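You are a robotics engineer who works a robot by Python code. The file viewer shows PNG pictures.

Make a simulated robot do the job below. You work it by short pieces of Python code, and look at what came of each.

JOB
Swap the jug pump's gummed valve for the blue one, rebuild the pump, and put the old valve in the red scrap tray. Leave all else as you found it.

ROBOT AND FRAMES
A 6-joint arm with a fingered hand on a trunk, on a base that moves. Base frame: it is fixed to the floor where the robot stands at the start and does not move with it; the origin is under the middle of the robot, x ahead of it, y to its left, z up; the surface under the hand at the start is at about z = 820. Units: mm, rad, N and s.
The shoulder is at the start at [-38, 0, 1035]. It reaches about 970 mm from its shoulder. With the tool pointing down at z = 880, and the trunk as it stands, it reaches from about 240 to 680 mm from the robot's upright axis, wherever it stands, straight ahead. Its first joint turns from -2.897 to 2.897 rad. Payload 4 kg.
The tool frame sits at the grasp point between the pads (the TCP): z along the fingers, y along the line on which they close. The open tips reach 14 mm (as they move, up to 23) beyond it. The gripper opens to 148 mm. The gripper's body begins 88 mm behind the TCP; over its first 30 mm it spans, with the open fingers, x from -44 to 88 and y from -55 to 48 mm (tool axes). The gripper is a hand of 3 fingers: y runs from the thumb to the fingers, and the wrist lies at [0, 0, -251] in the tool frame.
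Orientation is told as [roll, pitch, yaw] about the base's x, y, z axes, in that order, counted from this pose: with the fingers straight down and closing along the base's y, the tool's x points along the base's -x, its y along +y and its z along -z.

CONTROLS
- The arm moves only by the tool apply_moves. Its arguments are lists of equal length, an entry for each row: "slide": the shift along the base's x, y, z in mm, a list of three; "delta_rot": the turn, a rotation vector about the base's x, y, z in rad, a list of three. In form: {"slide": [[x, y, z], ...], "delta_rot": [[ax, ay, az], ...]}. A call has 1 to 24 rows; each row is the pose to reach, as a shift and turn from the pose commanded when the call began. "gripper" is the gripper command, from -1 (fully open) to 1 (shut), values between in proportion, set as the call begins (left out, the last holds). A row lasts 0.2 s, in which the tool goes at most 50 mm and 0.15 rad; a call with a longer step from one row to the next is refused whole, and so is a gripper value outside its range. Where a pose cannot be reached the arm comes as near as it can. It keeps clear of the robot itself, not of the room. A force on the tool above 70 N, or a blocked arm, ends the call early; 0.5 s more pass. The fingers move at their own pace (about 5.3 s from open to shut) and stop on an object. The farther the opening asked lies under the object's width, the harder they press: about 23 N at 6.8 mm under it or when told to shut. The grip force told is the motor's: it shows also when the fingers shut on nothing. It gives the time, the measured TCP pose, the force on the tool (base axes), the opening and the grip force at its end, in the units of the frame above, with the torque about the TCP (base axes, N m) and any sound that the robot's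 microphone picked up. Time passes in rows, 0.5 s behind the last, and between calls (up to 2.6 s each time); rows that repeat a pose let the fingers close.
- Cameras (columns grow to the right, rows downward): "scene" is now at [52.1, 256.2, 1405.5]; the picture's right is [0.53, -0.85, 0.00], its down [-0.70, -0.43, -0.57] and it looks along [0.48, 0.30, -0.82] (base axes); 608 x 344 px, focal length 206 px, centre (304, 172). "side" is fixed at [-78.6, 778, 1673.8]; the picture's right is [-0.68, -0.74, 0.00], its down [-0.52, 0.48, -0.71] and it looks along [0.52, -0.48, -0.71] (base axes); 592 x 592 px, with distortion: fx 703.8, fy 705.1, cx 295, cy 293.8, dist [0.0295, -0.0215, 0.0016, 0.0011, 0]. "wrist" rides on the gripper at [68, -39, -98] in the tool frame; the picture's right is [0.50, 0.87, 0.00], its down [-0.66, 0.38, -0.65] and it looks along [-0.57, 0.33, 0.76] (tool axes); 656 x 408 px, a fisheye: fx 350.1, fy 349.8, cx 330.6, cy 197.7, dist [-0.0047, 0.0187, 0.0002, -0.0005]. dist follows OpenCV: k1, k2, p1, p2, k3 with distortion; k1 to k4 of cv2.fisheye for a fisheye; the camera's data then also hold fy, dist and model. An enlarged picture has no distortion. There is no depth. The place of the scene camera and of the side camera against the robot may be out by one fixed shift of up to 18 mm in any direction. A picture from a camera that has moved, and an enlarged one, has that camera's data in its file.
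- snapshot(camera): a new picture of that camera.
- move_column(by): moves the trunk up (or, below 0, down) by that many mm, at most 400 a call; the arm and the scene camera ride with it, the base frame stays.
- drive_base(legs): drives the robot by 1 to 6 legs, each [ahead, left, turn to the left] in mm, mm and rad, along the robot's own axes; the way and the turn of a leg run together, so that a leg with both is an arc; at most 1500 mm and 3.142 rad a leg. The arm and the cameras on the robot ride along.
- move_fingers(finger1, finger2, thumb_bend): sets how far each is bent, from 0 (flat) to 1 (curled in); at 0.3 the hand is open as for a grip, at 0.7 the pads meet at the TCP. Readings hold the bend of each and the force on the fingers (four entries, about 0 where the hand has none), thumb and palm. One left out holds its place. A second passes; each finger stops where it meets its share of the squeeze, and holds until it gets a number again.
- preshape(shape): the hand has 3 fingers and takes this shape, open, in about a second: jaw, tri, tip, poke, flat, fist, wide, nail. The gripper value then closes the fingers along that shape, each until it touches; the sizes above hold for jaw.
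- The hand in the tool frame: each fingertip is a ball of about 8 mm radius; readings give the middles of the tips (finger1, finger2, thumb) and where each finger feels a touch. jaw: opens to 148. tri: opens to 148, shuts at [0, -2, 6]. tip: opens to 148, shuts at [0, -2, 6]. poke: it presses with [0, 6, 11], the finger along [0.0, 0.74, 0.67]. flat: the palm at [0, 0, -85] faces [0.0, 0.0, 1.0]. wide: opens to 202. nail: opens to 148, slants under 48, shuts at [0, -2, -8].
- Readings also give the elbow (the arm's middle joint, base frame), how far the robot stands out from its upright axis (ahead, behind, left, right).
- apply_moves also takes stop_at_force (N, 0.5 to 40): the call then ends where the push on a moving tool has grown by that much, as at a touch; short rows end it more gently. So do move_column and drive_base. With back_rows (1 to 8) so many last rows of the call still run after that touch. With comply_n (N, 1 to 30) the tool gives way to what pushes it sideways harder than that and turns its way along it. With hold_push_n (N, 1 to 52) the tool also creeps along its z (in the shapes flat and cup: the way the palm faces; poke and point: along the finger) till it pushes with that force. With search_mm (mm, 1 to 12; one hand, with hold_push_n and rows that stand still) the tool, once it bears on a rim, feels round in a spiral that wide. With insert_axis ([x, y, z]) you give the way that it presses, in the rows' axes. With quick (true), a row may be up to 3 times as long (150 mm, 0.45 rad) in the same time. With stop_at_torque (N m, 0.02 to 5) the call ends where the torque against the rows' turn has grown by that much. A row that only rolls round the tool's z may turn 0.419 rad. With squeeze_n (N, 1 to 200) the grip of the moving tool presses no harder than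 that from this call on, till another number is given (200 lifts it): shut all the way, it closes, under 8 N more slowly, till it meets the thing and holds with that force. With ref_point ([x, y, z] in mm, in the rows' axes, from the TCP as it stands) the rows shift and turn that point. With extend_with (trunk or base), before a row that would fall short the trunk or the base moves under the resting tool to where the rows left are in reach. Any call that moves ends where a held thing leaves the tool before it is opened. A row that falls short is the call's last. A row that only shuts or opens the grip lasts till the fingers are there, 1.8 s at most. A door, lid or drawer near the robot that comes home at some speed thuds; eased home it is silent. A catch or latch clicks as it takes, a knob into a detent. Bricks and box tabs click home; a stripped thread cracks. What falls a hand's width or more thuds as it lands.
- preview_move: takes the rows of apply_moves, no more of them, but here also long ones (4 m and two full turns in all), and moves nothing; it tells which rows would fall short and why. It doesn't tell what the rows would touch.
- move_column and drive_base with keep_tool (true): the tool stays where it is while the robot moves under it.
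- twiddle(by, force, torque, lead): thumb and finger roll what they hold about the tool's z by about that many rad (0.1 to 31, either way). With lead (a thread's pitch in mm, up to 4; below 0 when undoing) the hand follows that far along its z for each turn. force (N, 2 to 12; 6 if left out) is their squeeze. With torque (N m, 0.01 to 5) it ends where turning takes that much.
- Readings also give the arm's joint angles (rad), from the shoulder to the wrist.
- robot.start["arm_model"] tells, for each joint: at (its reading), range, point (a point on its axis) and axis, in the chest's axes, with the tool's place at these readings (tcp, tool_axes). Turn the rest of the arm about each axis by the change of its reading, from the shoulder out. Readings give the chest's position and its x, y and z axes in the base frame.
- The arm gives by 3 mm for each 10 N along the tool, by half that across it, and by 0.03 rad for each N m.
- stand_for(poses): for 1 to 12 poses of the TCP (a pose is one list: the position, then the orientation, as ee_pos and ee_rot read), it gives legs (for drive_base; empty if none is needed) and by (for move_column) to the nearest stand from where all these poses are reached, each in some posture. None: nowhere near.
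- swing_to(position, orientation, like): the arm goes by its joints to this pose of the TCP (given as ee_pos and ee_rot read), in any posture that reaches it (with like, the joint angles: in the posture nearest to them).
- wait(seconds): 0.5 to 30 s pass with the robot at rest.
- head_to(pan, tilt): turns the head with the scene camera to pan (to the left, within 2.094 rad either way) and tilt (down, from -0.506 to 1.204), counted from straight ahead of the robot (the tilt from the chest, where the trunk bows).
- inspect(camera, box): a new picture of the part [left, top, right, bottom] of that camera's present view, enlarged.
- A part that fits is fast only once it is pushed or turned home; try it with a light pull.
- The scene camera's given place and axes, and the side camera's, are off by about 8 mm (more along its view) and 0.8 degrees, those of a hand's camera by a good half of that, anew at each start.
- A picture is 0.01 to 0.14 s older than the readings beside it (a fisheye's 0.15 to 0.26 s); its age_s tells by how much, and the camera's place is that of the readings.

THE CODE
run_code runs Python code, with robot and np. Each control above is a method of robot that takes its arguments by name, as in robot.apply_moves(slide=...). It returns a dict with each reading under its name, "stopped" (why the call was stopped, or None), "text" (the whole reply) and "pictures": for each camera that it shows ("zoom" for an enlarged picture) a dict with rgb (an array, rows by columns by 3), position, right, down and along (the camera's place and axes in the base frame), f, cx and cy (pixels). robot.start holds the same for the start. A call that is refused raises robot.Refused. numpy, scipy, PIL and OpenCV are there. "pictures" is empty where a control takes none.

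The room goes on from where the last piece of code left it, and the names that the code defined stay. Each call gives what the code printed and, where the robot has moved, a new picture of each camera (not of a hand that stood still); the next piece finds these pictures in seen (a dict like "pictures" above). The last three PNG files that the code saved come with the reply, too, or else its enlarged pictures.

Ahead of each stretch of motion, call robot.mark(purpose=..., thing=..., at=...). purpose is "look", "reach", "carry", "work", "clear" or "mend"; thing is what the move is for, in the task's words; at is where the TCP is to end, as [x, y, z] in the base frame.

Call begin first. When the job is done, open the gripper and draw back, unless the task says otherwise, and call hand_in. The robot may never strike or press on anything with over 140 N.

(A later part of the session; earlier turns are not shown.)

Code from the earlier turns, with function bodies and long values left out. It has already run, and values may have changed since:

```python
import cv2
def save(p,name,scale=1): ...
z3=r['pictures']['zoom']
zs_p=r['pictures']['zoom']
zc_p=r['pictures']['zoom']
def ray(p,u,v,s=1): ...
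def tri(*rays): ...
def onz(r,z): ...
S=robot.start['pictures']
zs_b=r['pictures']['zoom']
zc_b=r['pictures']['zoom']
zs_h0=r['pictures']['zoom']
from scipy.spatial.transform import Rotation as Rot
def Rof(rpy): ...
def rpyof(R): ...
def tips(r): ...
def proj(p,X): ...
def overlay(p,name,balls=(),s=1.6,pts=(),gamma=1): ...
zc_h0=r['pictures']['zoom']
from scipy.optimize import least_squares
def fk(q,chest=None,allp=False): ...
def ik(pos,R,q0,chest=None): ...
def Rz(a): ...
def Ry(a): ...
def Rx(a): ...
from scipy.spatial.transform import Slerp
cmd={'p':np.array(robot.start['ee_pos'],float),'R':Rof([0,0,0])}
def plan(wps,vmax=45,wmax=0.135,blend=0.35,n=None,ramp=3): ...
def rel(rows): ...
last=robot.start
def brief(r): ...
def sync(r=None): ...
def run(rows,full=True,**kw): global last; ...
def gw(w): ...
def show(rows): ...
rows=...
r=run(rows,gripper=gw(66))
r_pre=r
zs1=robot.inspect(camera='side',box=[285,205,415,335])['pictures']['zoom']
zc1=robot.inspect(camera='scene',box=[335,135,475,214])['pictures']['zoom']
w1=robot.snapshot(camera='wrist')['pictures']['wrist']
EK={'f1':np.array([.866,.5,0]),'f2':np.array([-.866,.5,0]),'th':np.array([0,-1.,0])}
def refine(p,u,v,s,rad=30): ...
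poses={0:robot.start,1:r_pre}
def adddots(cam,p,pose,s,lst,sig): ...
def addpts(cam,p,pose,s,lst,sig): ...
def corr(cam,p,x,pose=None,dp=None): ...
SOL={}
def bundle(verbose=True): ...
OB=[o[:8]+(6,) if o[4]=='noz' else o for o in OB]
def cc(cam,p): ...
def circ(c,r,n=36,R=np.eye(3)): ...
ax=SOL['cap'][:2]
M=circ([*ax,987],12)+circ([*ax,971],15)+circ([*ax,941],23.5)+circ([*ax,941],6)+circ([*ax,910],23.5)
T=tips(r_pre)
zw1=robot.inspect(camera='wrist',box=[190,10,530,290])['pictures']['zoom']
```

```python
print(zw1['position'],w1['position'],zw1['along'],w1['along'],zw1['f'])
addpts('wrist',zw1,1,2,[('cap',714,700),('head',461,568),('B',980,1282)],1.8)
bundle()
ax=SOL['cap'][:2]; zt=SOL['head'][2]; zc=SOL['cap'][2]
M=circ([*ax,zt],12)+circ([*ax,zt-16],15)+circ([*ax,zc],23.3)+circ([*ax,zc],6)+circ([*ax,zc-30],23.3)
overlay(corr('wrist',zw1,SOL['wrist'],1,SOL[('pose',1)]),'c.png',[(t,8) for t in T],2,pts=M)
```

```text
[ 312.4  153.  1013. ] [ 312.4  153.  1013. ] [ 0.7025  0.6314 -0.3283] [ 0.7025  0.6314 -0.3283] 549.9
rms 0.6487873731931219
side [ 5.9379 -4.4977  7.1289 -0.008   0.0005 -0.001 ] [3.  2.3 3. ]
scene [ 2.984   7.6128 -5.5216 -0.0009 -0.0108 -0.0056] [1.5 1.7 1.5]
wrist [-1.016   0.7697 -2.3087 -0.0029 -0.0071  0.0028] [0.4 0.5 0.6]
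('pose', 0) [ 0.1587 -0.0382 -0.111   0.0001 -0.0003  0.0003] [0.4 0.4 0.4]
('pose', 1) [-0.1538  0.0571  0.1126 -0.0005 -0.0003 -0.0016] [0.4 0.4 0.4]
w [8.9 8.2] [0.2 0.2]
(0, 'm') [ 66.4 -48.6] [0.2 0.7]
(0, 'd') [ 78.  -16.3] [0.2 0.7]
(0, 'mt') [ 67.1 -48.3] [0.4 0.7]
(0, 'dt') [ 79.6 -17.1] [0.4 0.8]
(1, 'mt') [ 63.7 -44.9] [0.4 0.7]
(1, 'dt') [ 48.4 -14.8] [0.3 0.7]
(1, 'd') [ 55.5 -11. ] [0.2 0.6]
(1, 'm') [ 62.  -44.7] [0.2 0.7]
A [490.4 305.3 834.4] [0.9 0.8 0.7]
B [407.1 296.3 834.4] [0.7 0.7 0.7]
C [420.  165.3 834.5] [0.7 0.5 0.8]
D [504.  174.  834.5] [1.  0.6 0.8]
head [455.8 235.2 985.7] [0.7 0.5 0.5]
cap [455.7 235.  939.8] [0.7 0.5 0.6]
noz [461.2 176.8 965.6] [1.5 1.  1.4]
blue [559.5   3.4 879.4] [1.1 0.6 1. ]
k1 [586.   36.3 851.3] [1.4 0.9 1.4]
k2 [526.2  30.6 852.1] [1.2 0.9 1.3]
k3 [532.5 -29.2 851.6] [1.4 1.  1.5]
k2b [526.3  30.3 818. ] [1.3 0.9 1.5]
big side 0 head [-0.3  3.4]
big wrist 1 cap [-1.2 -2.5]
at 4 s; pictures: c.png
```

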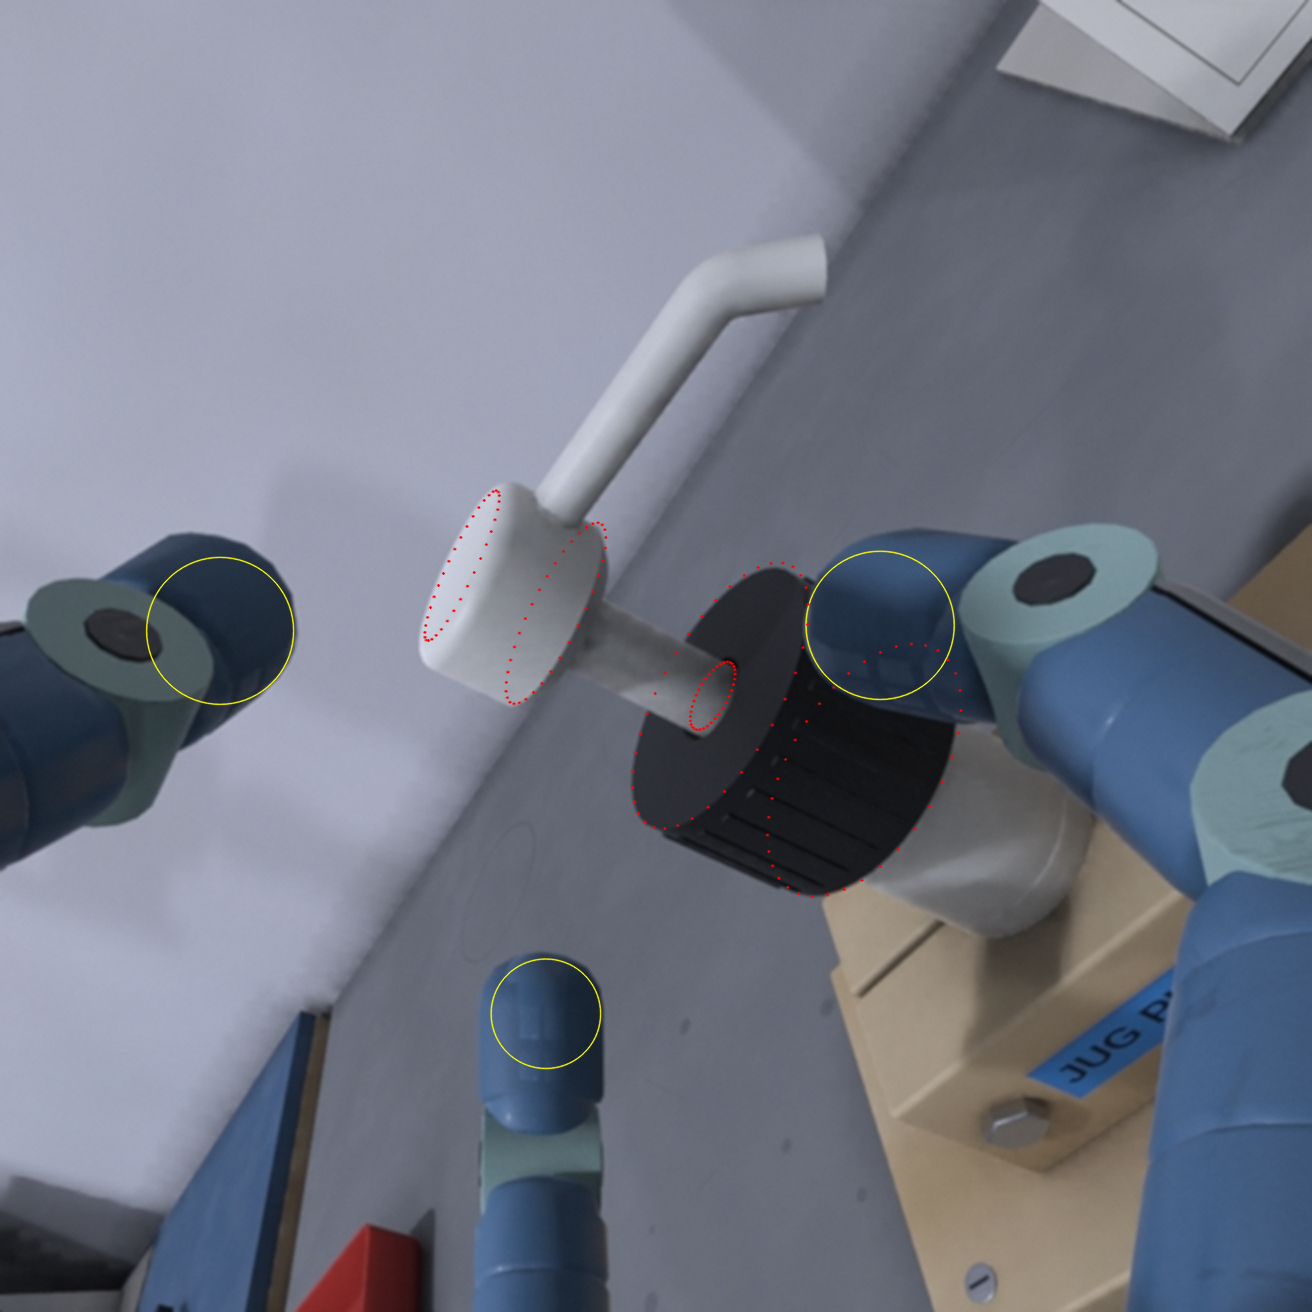

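```python
AX=np.array([455.8,235.1]); yaw0=np.radians(5.6)
Rh=Rz(yaw0)@np.array([[0,-1,0],[0,0,-1],[1,0,0]],float).T
G1=np.array([449.8,234.5,968.0])
robot.mark(purpose='reach',thing='pump head',at=G1.tolist())
r=run(plan([(G1+[-0.6,0.6,-0.3],Rh)],vmax=14),False,gripper=gw(54))
e=G1-np.array(r['ee_pos']); print(e)
if np.linalg.norm(r['ft_force'])<4 and np.linalg.norm(e)<3:
    p=cmd['p']+np.where(abs(e)>0.5,e,0)
    r=run([(p,Rh)]*10,gripper=1,squeeze_n=14)
def look(sidebox=None,scenebox=None,wristbox=None,pts=(),tp=True):
    global zs,zc_,zw
    T=[(t,8) for t in tips(last)] if tp else []
    if sidebox is not None: zs=robot.inspect(camera='side',box=sidebox)['pictures']['zoom']; overlay(cc('side',zs),'a.png',T,pts=pts)
    if scenebox is not None: zc_=robot.inspect(camera='scene',box=scenebox)['pictures']['zoom']; overlay(cc('scene',zc_),'b.png',T,2,pts=pts)
    if wristbox is not None: zw=robot.inspect(camera='wrist',box=wristbox)['pictures']['zoom']; overlay(cc('wrist',zw),'c.png',T,1.5,pts=pts)
look([270,210,380,320],None,[200,20,480,280])
```

```text
stopped None; t 5.6; ee_pos [450.5, 234.3, 967.5]; ee_rot [-1.571, -0.003, 1.668]; ft_force [0.4, 0.2, 0.3]; ft_torque [0.02, 0.01, 0.0]; grip_width 52.9; grasp_force 0.0; finger forces [0.0, 0.0, 0.0, 0.0, 0.1, 0.0]; fingertips [[29.9, 17.7, 5.7], [-30.0, 17.4, 5.9], [-0.2, -35.4, 6.1]]; joint angles [-0.707, 0.51, 0.0, 2.424, -2.545, 1.581, -0.133]; 
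[-0.7  0.2  0.5]
t: 9.3
ee_pos: [450.5, 234.0, 967.2]
ee_rot: [-1.573, -0.003, 1.668]
ft_force: [2.7, 1.5, 1.0]
mean force: [2.39, 0.64, 1.65]
ft_torque: [-0.01, -0.04, -0.02]
grip_width: 24.9
grasp_force: 13.8
shape: jaw
bend: [0.68, 0.67, 0.59]
finger forces: [10.5, 11.1, 0.0, 0.0, 12.8, 0.0]
fingertips: [[9.6, 5.2, 5.0], [-12.6, 5.6, 5.4], [-0.4, -26.7, 5.6]]
touch: [[5.0, 4.9, 4.6], [-7.5, 5.5, 5.0], [0.4, -21.5, 6.5]]
joint angles: [-0.705, 0.511, 0.0, 2.424, -2.545, 1.585, -0.131]
elbow: [183.4, 137.8, 1306.0]
joints allow a turn about the tool's z of: [3.142, -2.793]
trunk travel left (down, up): [-186.0, 131.0]
robot x, y, heading: [-0.1, -0.4, 0.001]
stands out: [468.0, 311.0, 388.0, 260.0]
chest position: [-67.3, -0.5, 1040.8]
chest axes: [[0.983, 0.0, -0.1839], [0.0, 1.0, 0.0], [0.1839, 0.0, 0.983]]
head pan, tilt: [0.553, 0.965]
at 9 s; pictures: scene, wrist, side, a.png, c.png
```

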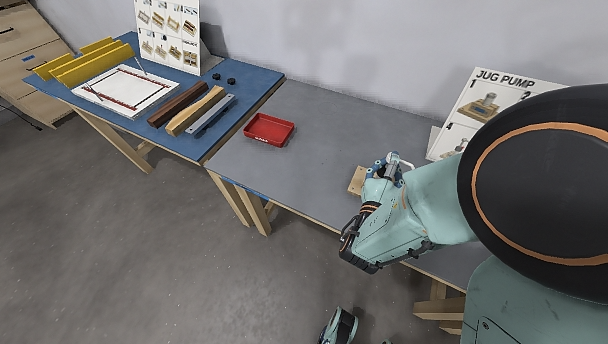

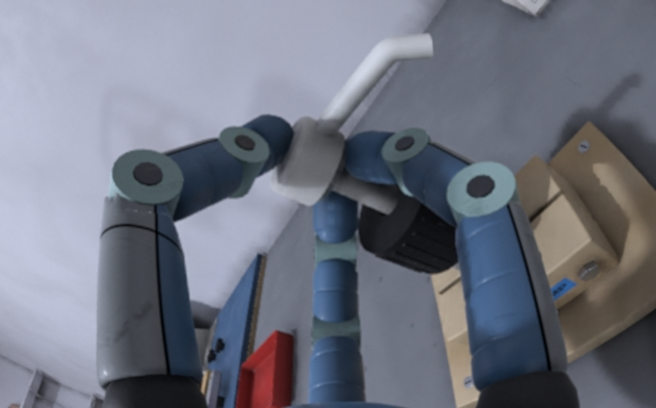

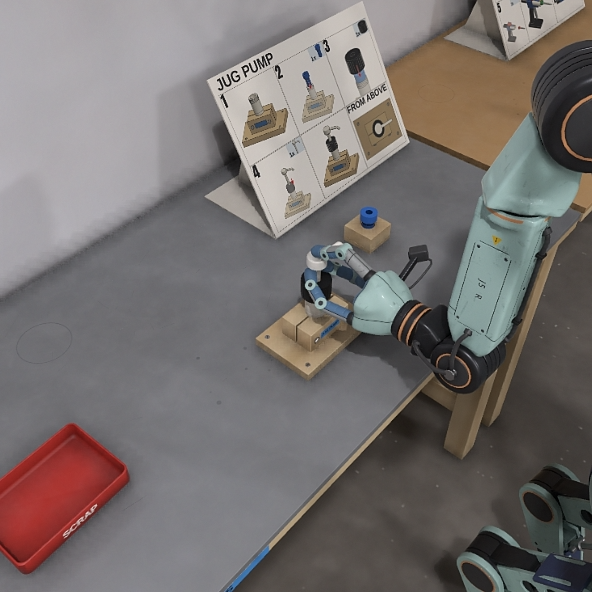

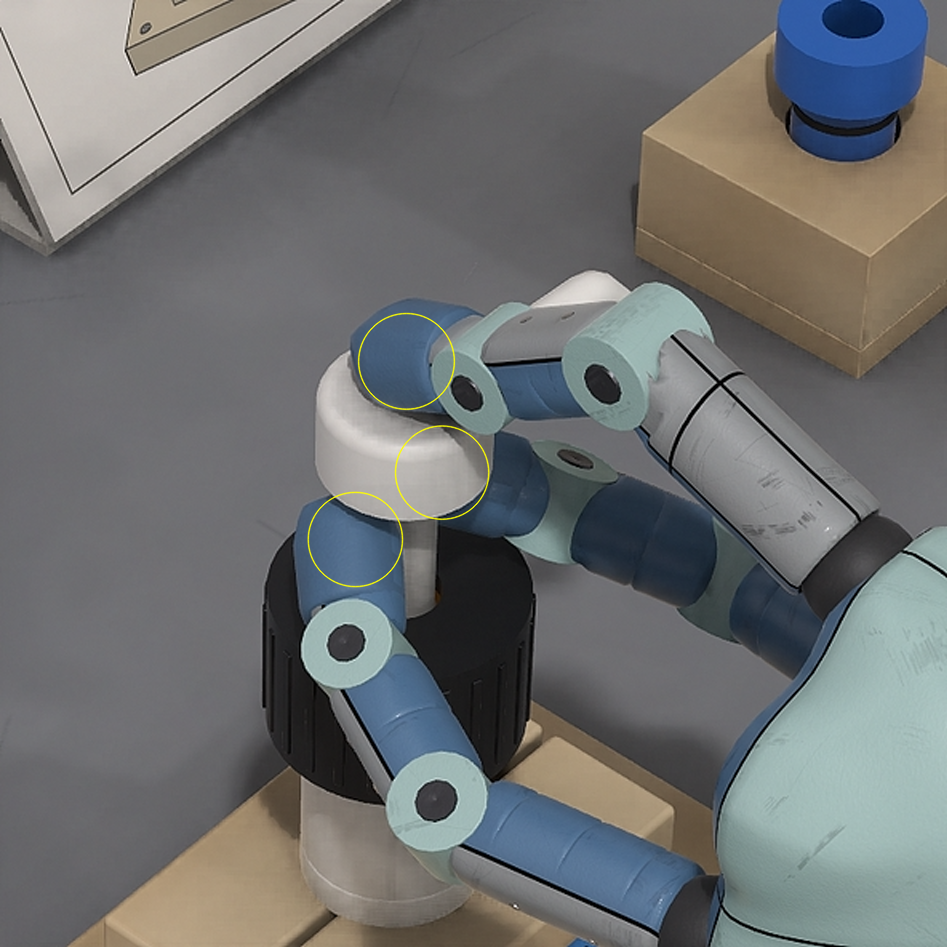

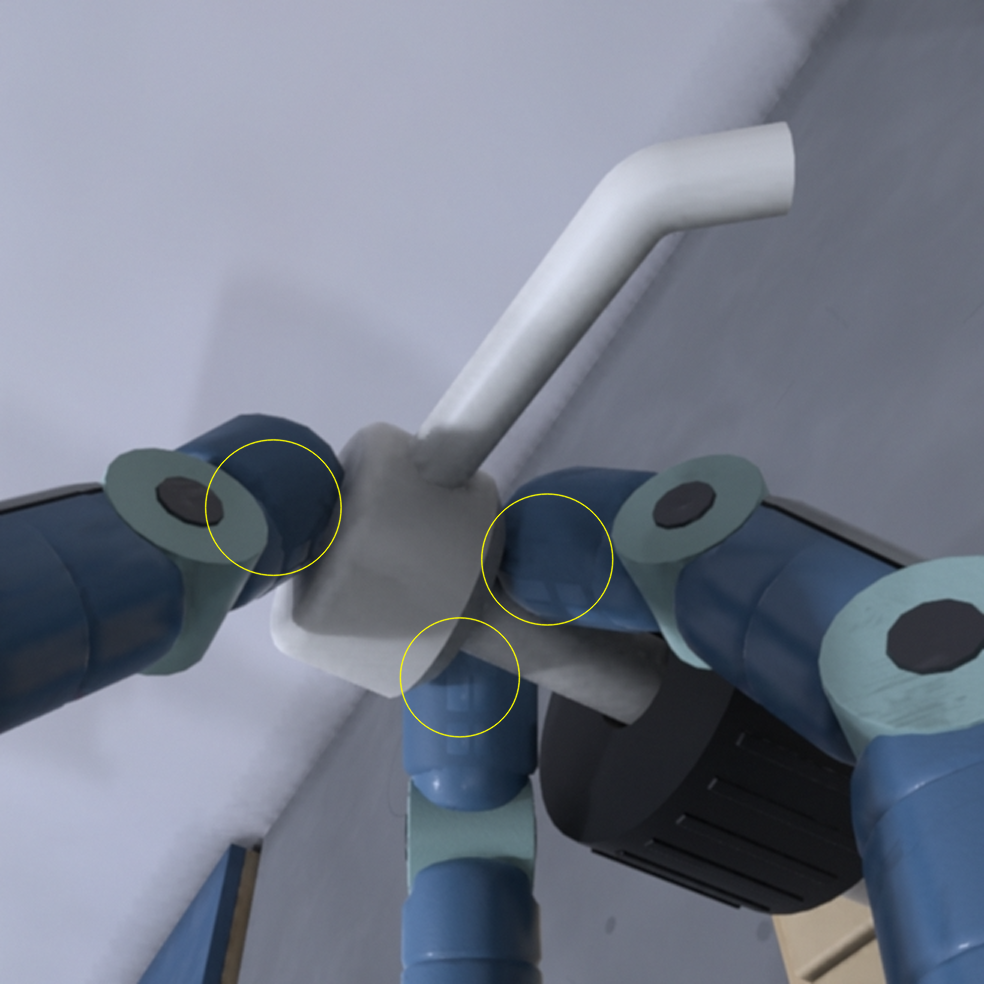

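```python
r_grip1=last; zw_grip1=zw; zs_grip1=zs; cmdG1=cmd['p'].copy()
robot.mark(purpose='work',thing='pump head',at=(cmd['p']+[0,0,62]).tolist())
dz=[1.5,3.5,6,9,12,16,20,25,30,35,40,45,50,55,59,62]
r=run([(cmdG1+[0,0.3,d],Rh) for d in dz],stop_at_force=32)
look([265,190,375,300],None,[200,0,580,340])
```

```text
t: 13.0
ee_pos: [449.5, 234.2, 1029.2]
ee_rot: [-1.568, -0.003, 1.665]
ft_force: [-0.5, 0.0, 0.3]
ft_torque: [0.0, 0.02, 0.0]
grip_width: 23.9
grasp_force: 10.0
shape: jaw
bend: [0.68, 0.67, 0.6]
finger forces: [9.0, 9.5, 0.1, 0.1, 6.8, 0.0]
fingertips: [[10.9, 7.1, 6.2], [-12.2, 7.0, 6.7], [-0.1, -25.5, 5.4]]
touch: [[6.6, 7.5, 3.9], [-6.2, 6.5, 4.9], [-0.7, -19.9, 5.2]]
joint angles: [-0.731, 0.309, 0.0, 2.449, -2.513, 1.44, -0.241]
elbow: [134.3, 100.7, 1354.7]
joints allow a turn about the tool's z of: [3.142, -2.618]
trunk travel left (down, up): [-186.0, 131.0]
robot x, y, heading: [-0.1, -0.4, 0.001]
stands out: [467.0, 311.0, 388.0, 260.0]
chest position: [-67.4, -0.5, 1040.7]
chest axes: [[0.983, 0.0, -0.1838], [0.0, 1.0, 0.0], [0.1838, 0.0, 0.983]]
head pan, tilt: [0.553, 0.965]
heard: pop
at 13 s; pictures: scene, wrist, side, a.png, c.png
```

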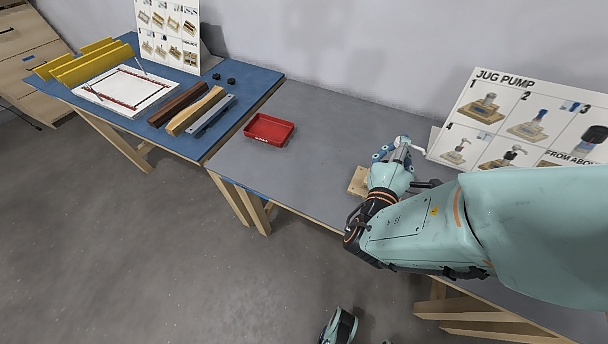

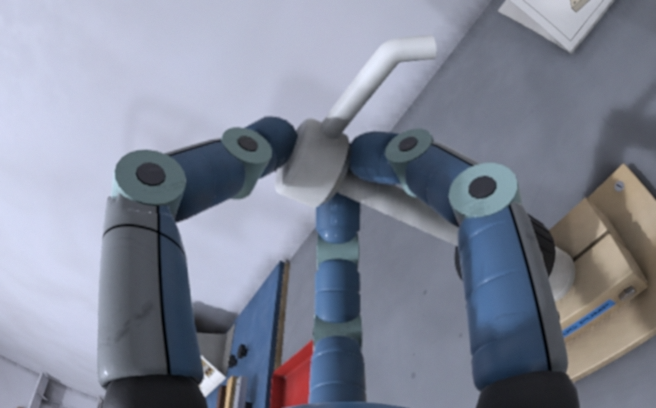

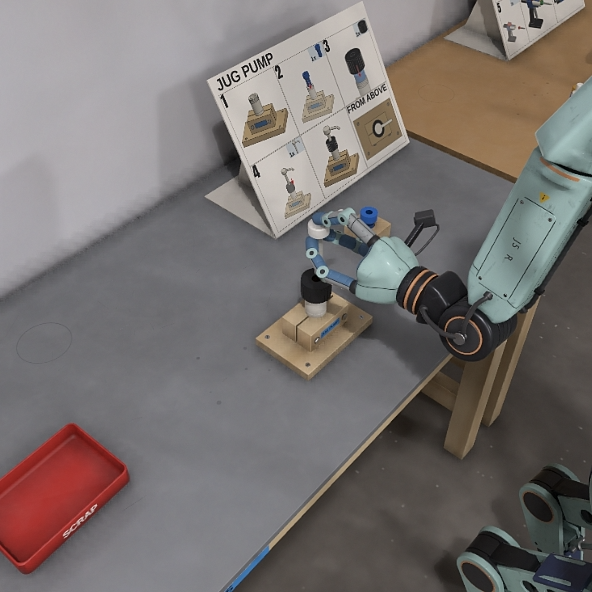

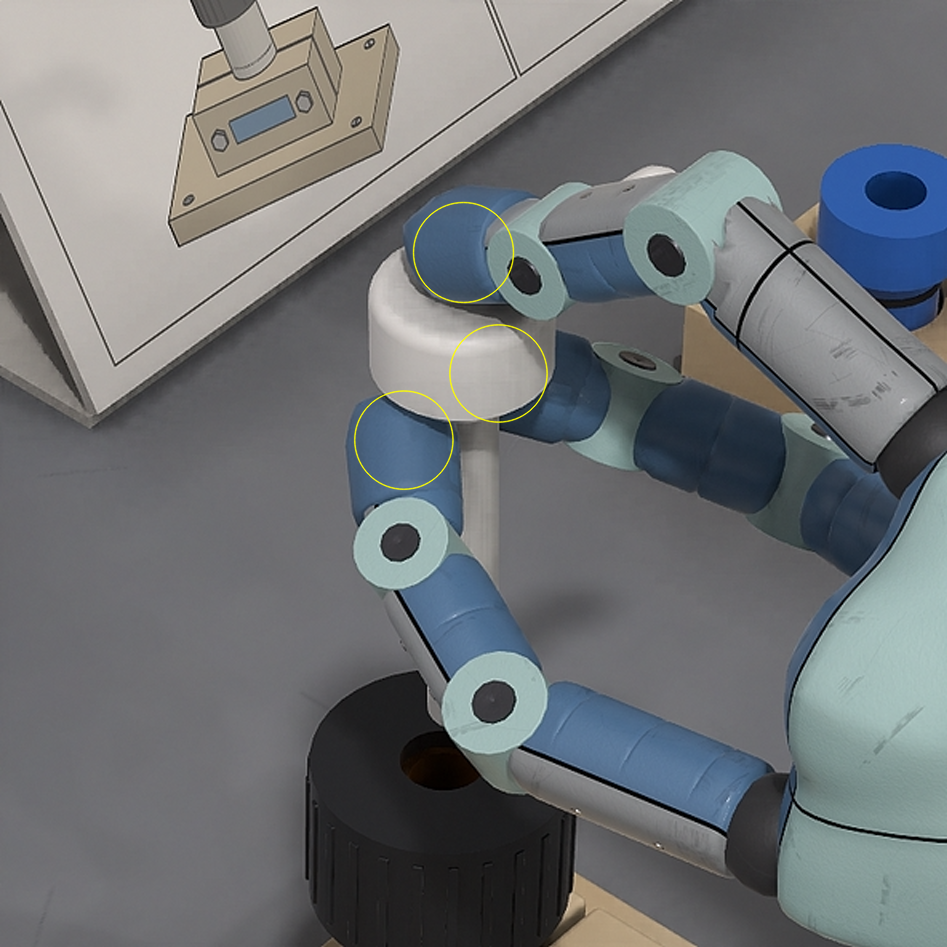

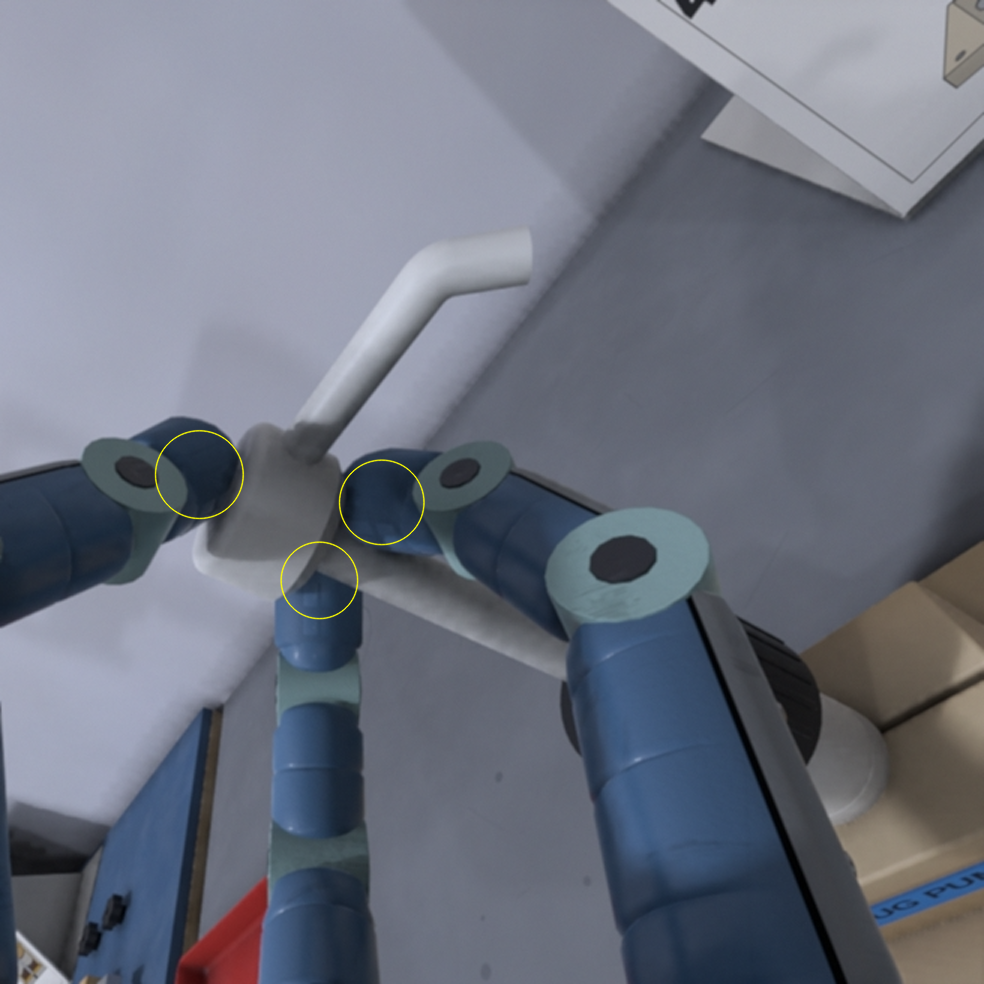

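```python
r_out1=last; zw_out1=zw; zs_out1=zs
W1=corr('wrist',zw1,SOL['wrist'],1,SOL[('pose',1)])
print('elbow',tri(ray(cc('side',zs_p),640,113,1.6),ray(cc('scene',zc_p),741,214,2),ray(W1,718,285,2)))
print('tip',tri(ray(cc('side',zs_p),672,140,1.6),ray(cc('scene',zc_p),755,248,2),ray(W1,824,267,2)))
Rl=Rz(yaw0)@Rx(np.radians(5))@Ry(np.radians(82.5))@Rz(-yaw0)@Rh
sl=Slerp([0,1],Rot.from_matrix([Rh,Rl]))
L1=np.array([450,435,838.5])
rows=plan([(cmd['p']+[3,18,22],sl(0.04).as_matrix()),([455,380,1010],sl(0.6).as_matrix()),(L1+[0,0,60],Rl),(L1+[0,0,12],Rl)])
print(len(rows)); show(rows); print(robot.preview_move(**rel(rows))['text'])
```

```text
elbow (array([461.4, 185. , 975.7]), [0.9, 0.9, 1.2])
tip (array([461.7, 177. , 965.3]), [0.8, 1.1, 1.0])
14
[ 450.  245. 1041.] [ 0.99  0.1  -0.03] [-0.76   0.266  0.     2.424 -2.475  1.366 -0.294] 0.0
[ 452.  262. 1049.] [ 0.99  0.1  -0.11] [-0.8    0.209  0.     2.374 -2.391  1.219 -0.384] 0.0
[ 452.  283. 1042.] [ 0.96  0.11 -0.24] [-0.836  0.178  0.     2.303 -2.263  1.042 -0.499] 0.0
[ 453.  303. 1035.] [ 0.92  0.11 -0.37] [-0.86   0.166  0.     2.217 -2.101  0.884 -0.648] 0.0
[ 453.  324. 1028.] [ 0.87  0.11 -0.49] [-0.874  0.172  0.     2.116 -1.888  0.752 -0.847] 0.0
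[ 454.  345. 1021.] [ 0.79  0.11 -0.6 ] [-0.878  0.196  0.     2.002 -1.614  0.659 -1.106] 0.0
[ 454.  365. 1012.] [ 0.71  0.11 -0.7 ] [-0.874  0.236  0.     1.883 -1.302  0.617 -1.399] 0.0
[454. 382. 997.] [ 0.61  0.11 -0.79] [-0.86   0.293  0.     1.766 -0.996  0.621 -1.682] 0.0
[453. 397. 976.] [ 0.5   0.11 -0.86] [-0.839  0.363  0.     1.656 -0.73   0.658 -1.922] 0.0
[452. 409. 950.] [ 0.38  0.11 -0.92] [-0.814  0.445  0.     1.545 -0.505  0.722 -2.121] 0.0
[451. 422. 925.] [ 0.25  0.1  -0.96] [-0.788  0.539  0.     1.418 -0.319  0.815 -2.279] 0.0
[450. 434. 895.] [ 0.13  0.1  -0.99] [-0.764  0.647  0.     1.287 -0.181  0.916 -2.39 ] 0.0
[450. 435. 865.] [ 0.12  0.1  -0.99] [-0.756  0.688  0.     1.299 -0.177  0.869 -2.391] 0.0
[450. 435. 850.] [ 0.12  0.1  -0.99] [-0.753  0.707  0.     1.308 -0.181  0.841 -2.388] 0.0
every row is in reach
fingertips at the last pose, as now bent (base frame): [[445.0, 424.0, 843.0], [443.0, 447.0, 845.0], [477.0, 438.0, 849.0]]
at 13 s; pictures: scene, wrist, side
```

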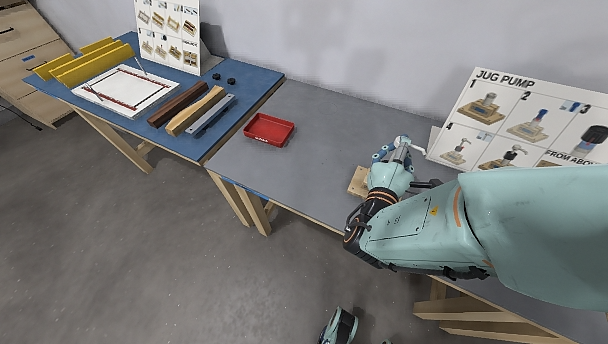

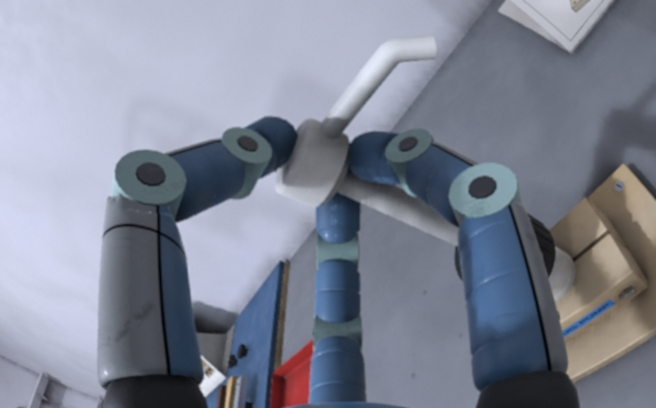

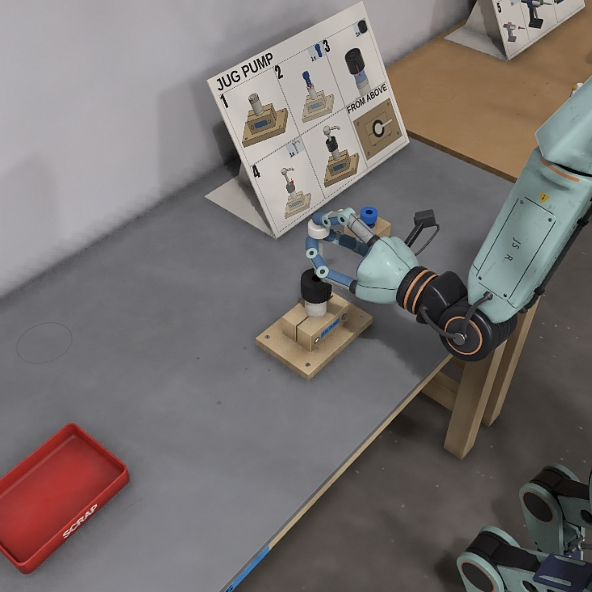

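```python
robot.mark(purpose='carry',thing='pump head',at=L1.tolist())
rows=plan([(cmd['p']+[3,18,22],sl(0.04).as_matrix()),([455,380,1010],sl(0.6).as_matrix()),(L1+[0,0,60],Rl),(L1+[0,0,10],Rl)],vmax=36,wmax=0.115)
r=run(rows,False)
r=run([(L1+[0,0,d],Rl) for d in (7,4.5,2.5,1,0,-1,-2,-3,-4)],stop_at_force=2.5)
def box(cam,X,w):
    p=seen[cam] if cam!='side' else S['side']; u,v=proj(cc(cam,p),X)[0]
    W,H=(592,592) if cam=='side' else (608,344); h=w*H/W
    l=int(np.clip(u-w/2,0,W-w)); t=int(np.clip(v-h/2,0,H-h)); return [l,t,int(l+w),int(t+h)]
look(box('side',L1+[-20,0,0],120),box('scene',L1+[-20,0,0],110),[200,0,580,340])
```

```text
stopped None; t 16.8; ee_pos [450.6, 433.5, 850.7]; ee_rot [-0.131, -0.089, 1.669]; ft_force [-0.9, 0.6, -0.1]; ft_torque [0.0, 0.0, 0.02]; grip_width 24.4; grasp_force 9.8; finger forces [10.1, 10.1, 0.0, 0.0, 6.1, 0.0]; fingertips [[11.0, 7.4, 4.2], [-11.4, 6.9, 5.6], [0.1, -24.2, 5.2]]; joint angles [-0.75, 0.707, 0.0, 1.311, -0.182, 0.838, -2.391]; 
t: 19.0
ee_pos: [451.3, 434.8, 837.8]
ee_rot: [-0.133, -0.089, 1.669]
ft_force: [0.6, 0.1, 1.0]
ft_torque: [0.02, 0.04, 0.0]
grip_width: 24.9
grasp_force: 11.2
shape: jaw
bend: [0.68, 0.67, 0.6]
finger forces: [11.3, 11.5, 0.0, 0.0, 6.6, 0.0]
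fingertips: [[10.6, 6.8, 5.8], [-11.4, 6.9, 5.6], [0.1, -24.2, 5.2]]
touch: [[4.8, 7.1, 4.6], [-6.1, 7.5, 4.5], [0.2, -19.7, 5.1]]
joint angles: [-0.75, 0.724, 0.0, 1.314, -0.185, 0.815, -2.386]
elbow: [207.2, 190.8, 1250.1]
joints allow a turn about the tool's z of: [5.411, -0.524]
trunk travel left (down, up): [-186.0, 131.0]
robot x, y, heading: [-0.1, -0.4, 0.001]
stands out: [514.0, 311.0, 483.0, 260.0]
chest position: [-67.5, -0.5, 1040.7]
chest axes: [[0.983, 0.0, -0.1837], [0.0, 1.0, 0.0], [0.1837, 0.0, 0.983]]
head pan, tilt: [0.553, 0.965]
stopped in row 8: the force on the tool changed by as much as was asked; the commanded pose now lies on the row's line, as far along as the tool got
at 19 s; pictures: scene, wrist, side, a.png, b.png, c.png
```

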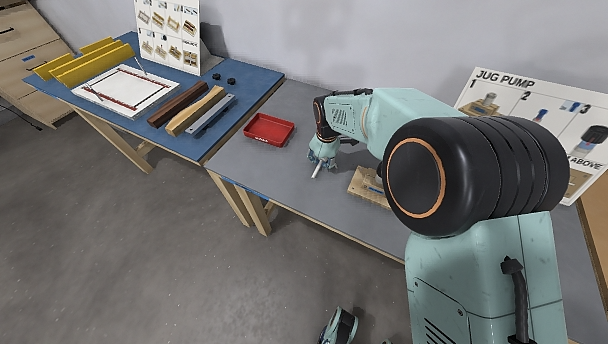

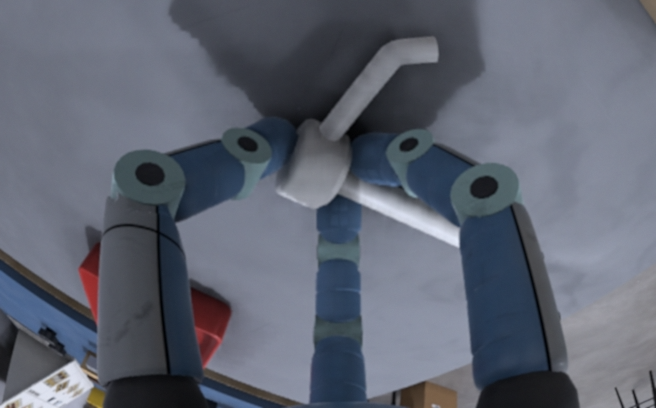

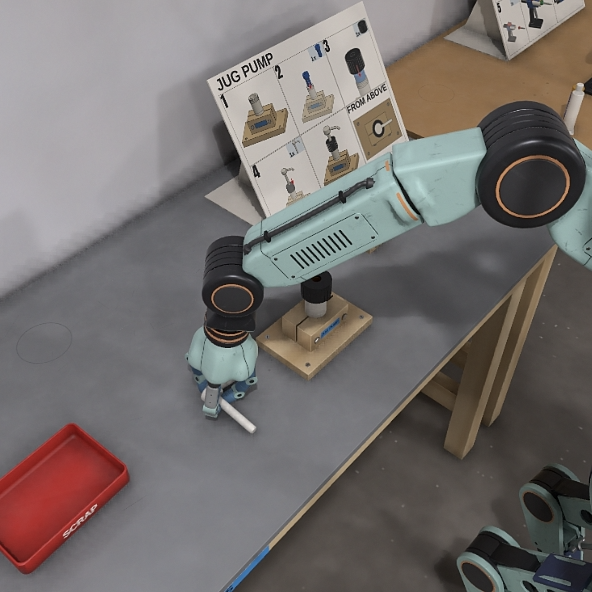

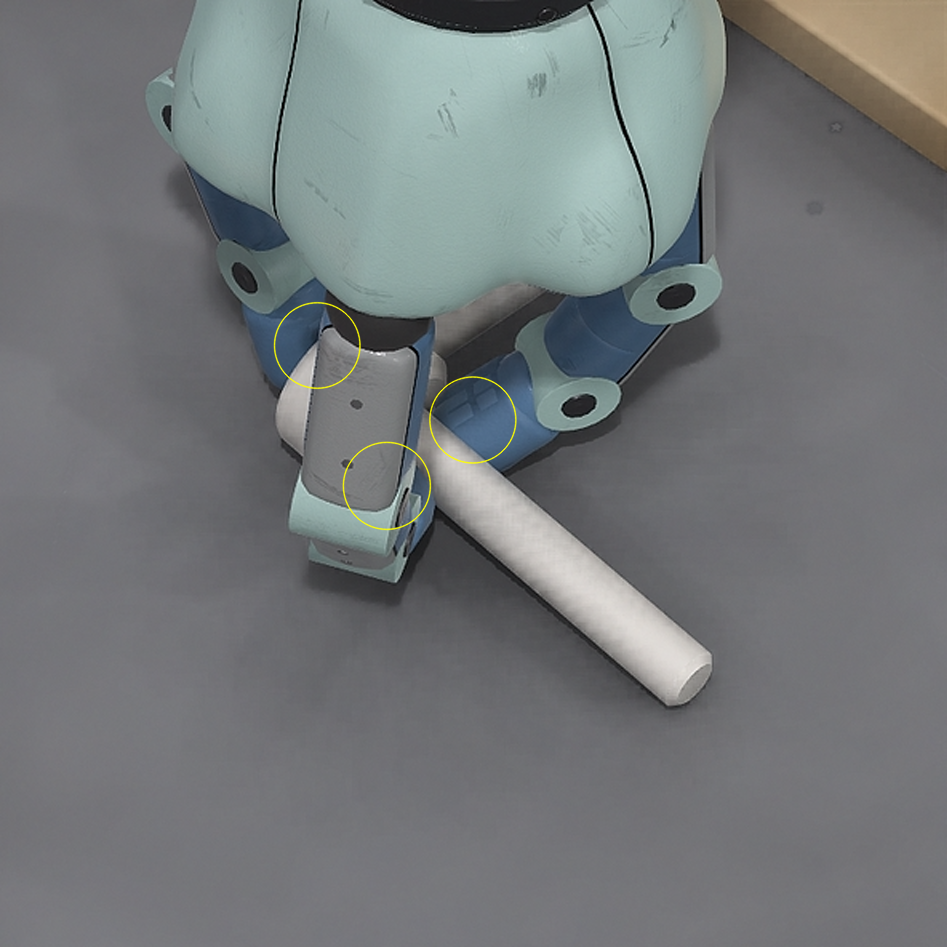

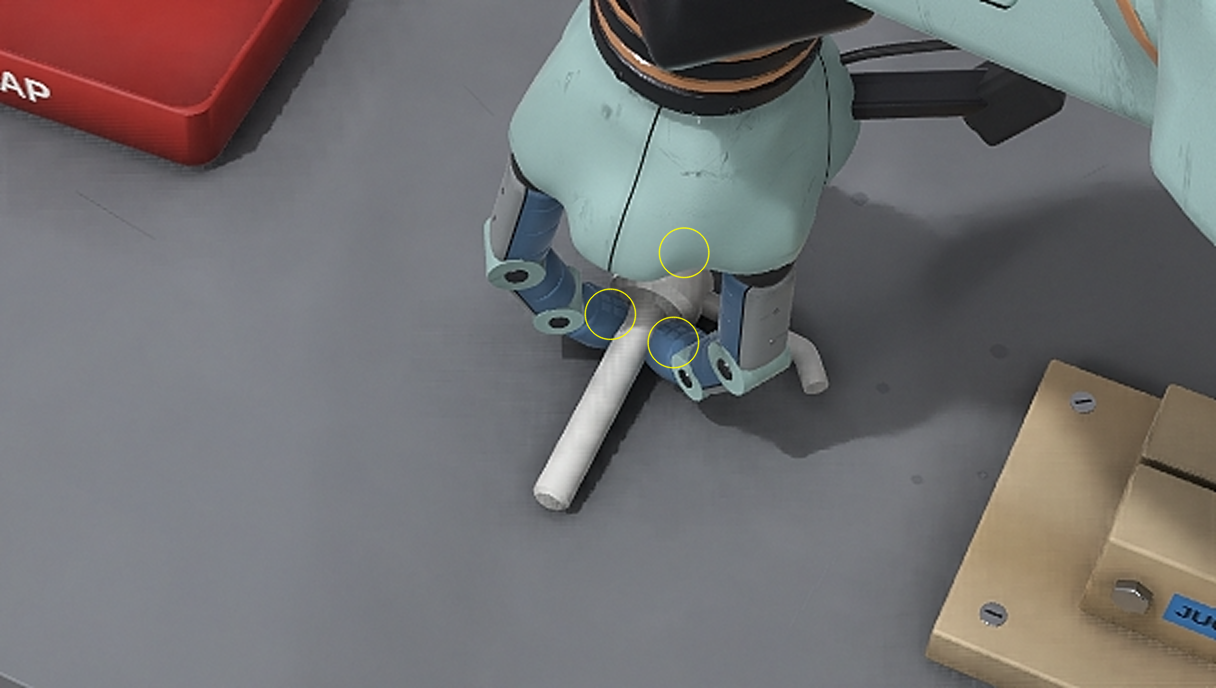

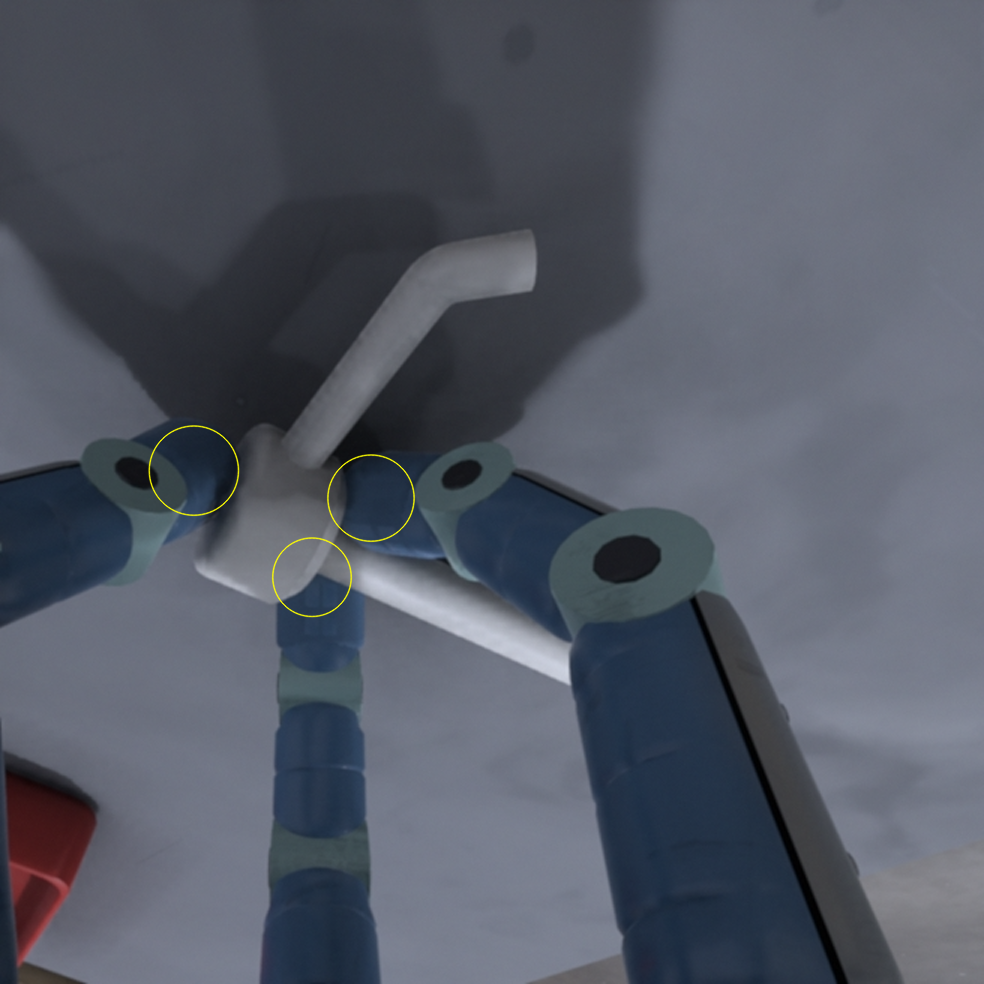

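```python
r_lay=last; zw_lay=zw; zs_lay=zs; zc_lay=zc_
cmd['p']=np.array([450,435,837.6]); cmd['R']=Rl
robot.mark(purpose='clear',thing='pump head',at=[450,435,880])
r=run([(cmd['p'].copy(),Rl)],False,gripper=gw(48))
def Rv(y): return Rof([0,0,y])
robot.mark(purpose='reach',thing='collar',at=[*AX,972])
rows=plan([(cmd['p']-Rl[:,2]*45,Rl),([450,400,965],Rv(0.2)),([453,320,1005],Rv(-1.5)),([*AX,1000],Rv(-3.2)),([*AX,972],Rv(-3.7))],vmax=30,wmax=0.3)
print(len(rows)); 
r=run(rows,gripper=gw(70),quick=True); r_cap0=r
M=circ([*AX,939.8],23.3)+circ([*AX,939.8],7)
look(box('side',[*AX,965],130),box('scene',[*AX,965],120),[200,0,480,260],pts=M)
```

```text
stopped None; t 20.3; ee_pos [449.7, 435.0, 838.9]; ee_rot [-0.133, -0.089, 1.669]; ft_force [0.1, 0.7, 3.0]; ft_torque [-0.02, -0.02, 0.02]; grip_width 48.0; grasp_force 0.0; finger forces [2.0, 0.0, 0.1, 0.1, 0.0, 0.0]; fingertips [[26.2, 16.2, 5.3], [-28.0, 16.4, 6.1], [0.1, -31.2, 6.6]]; joint angles [-0.75, 0.721, 0.0, 1.318, -0.185, 0.815, -2.386]; 
22
t: 25.1
ee_pos: [456.2, 235.1, 970.4]
ee_rot: [-0.003, -0.002, 2.584]
ft_force: [-1.1, 0.6, -0.4]
ft_torque: [0.0, -0.04, 0.03]
grip_width: 70.1
grasp_force: 0.0
shape: jaw
bend: [0.51, 0.51, 0.51]
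finger forces: [0.0, 0.0, 0.0, 0.1, 0.0, 0.1]
fingertips: [[37.5, 22.3, 5.9], [-36.4, 21.2, 6.0], [-0.1, -42.8, 6.5]]
joint angles: [-0.478, 0.358, 0.0, 1.504, -0.093, 1.115, 2.642]
elbow: [167.7, 79.4, 1339.3]
joints allow a turn about the tool's z of: [0.349, -5.585]
trunk travel left (down, up): [-186.0, 131.0]
robot x, y, heading: [-0.1, -0.4, 0.001]
stands out: [565.0, 311.0, 388.0, 260.0]
chest position: [-67.4, -0.5, 1040.7]
chest axes: [[0.983, 0.0, -0.1838], [0.0, 1.0, 0.0], [0.1838, 0.0, 0.983]]
head pan, tilt: [0.553, 0.965]
at 25 s; pictures: scene, wrist, side, a.png, b.png, c.png
```

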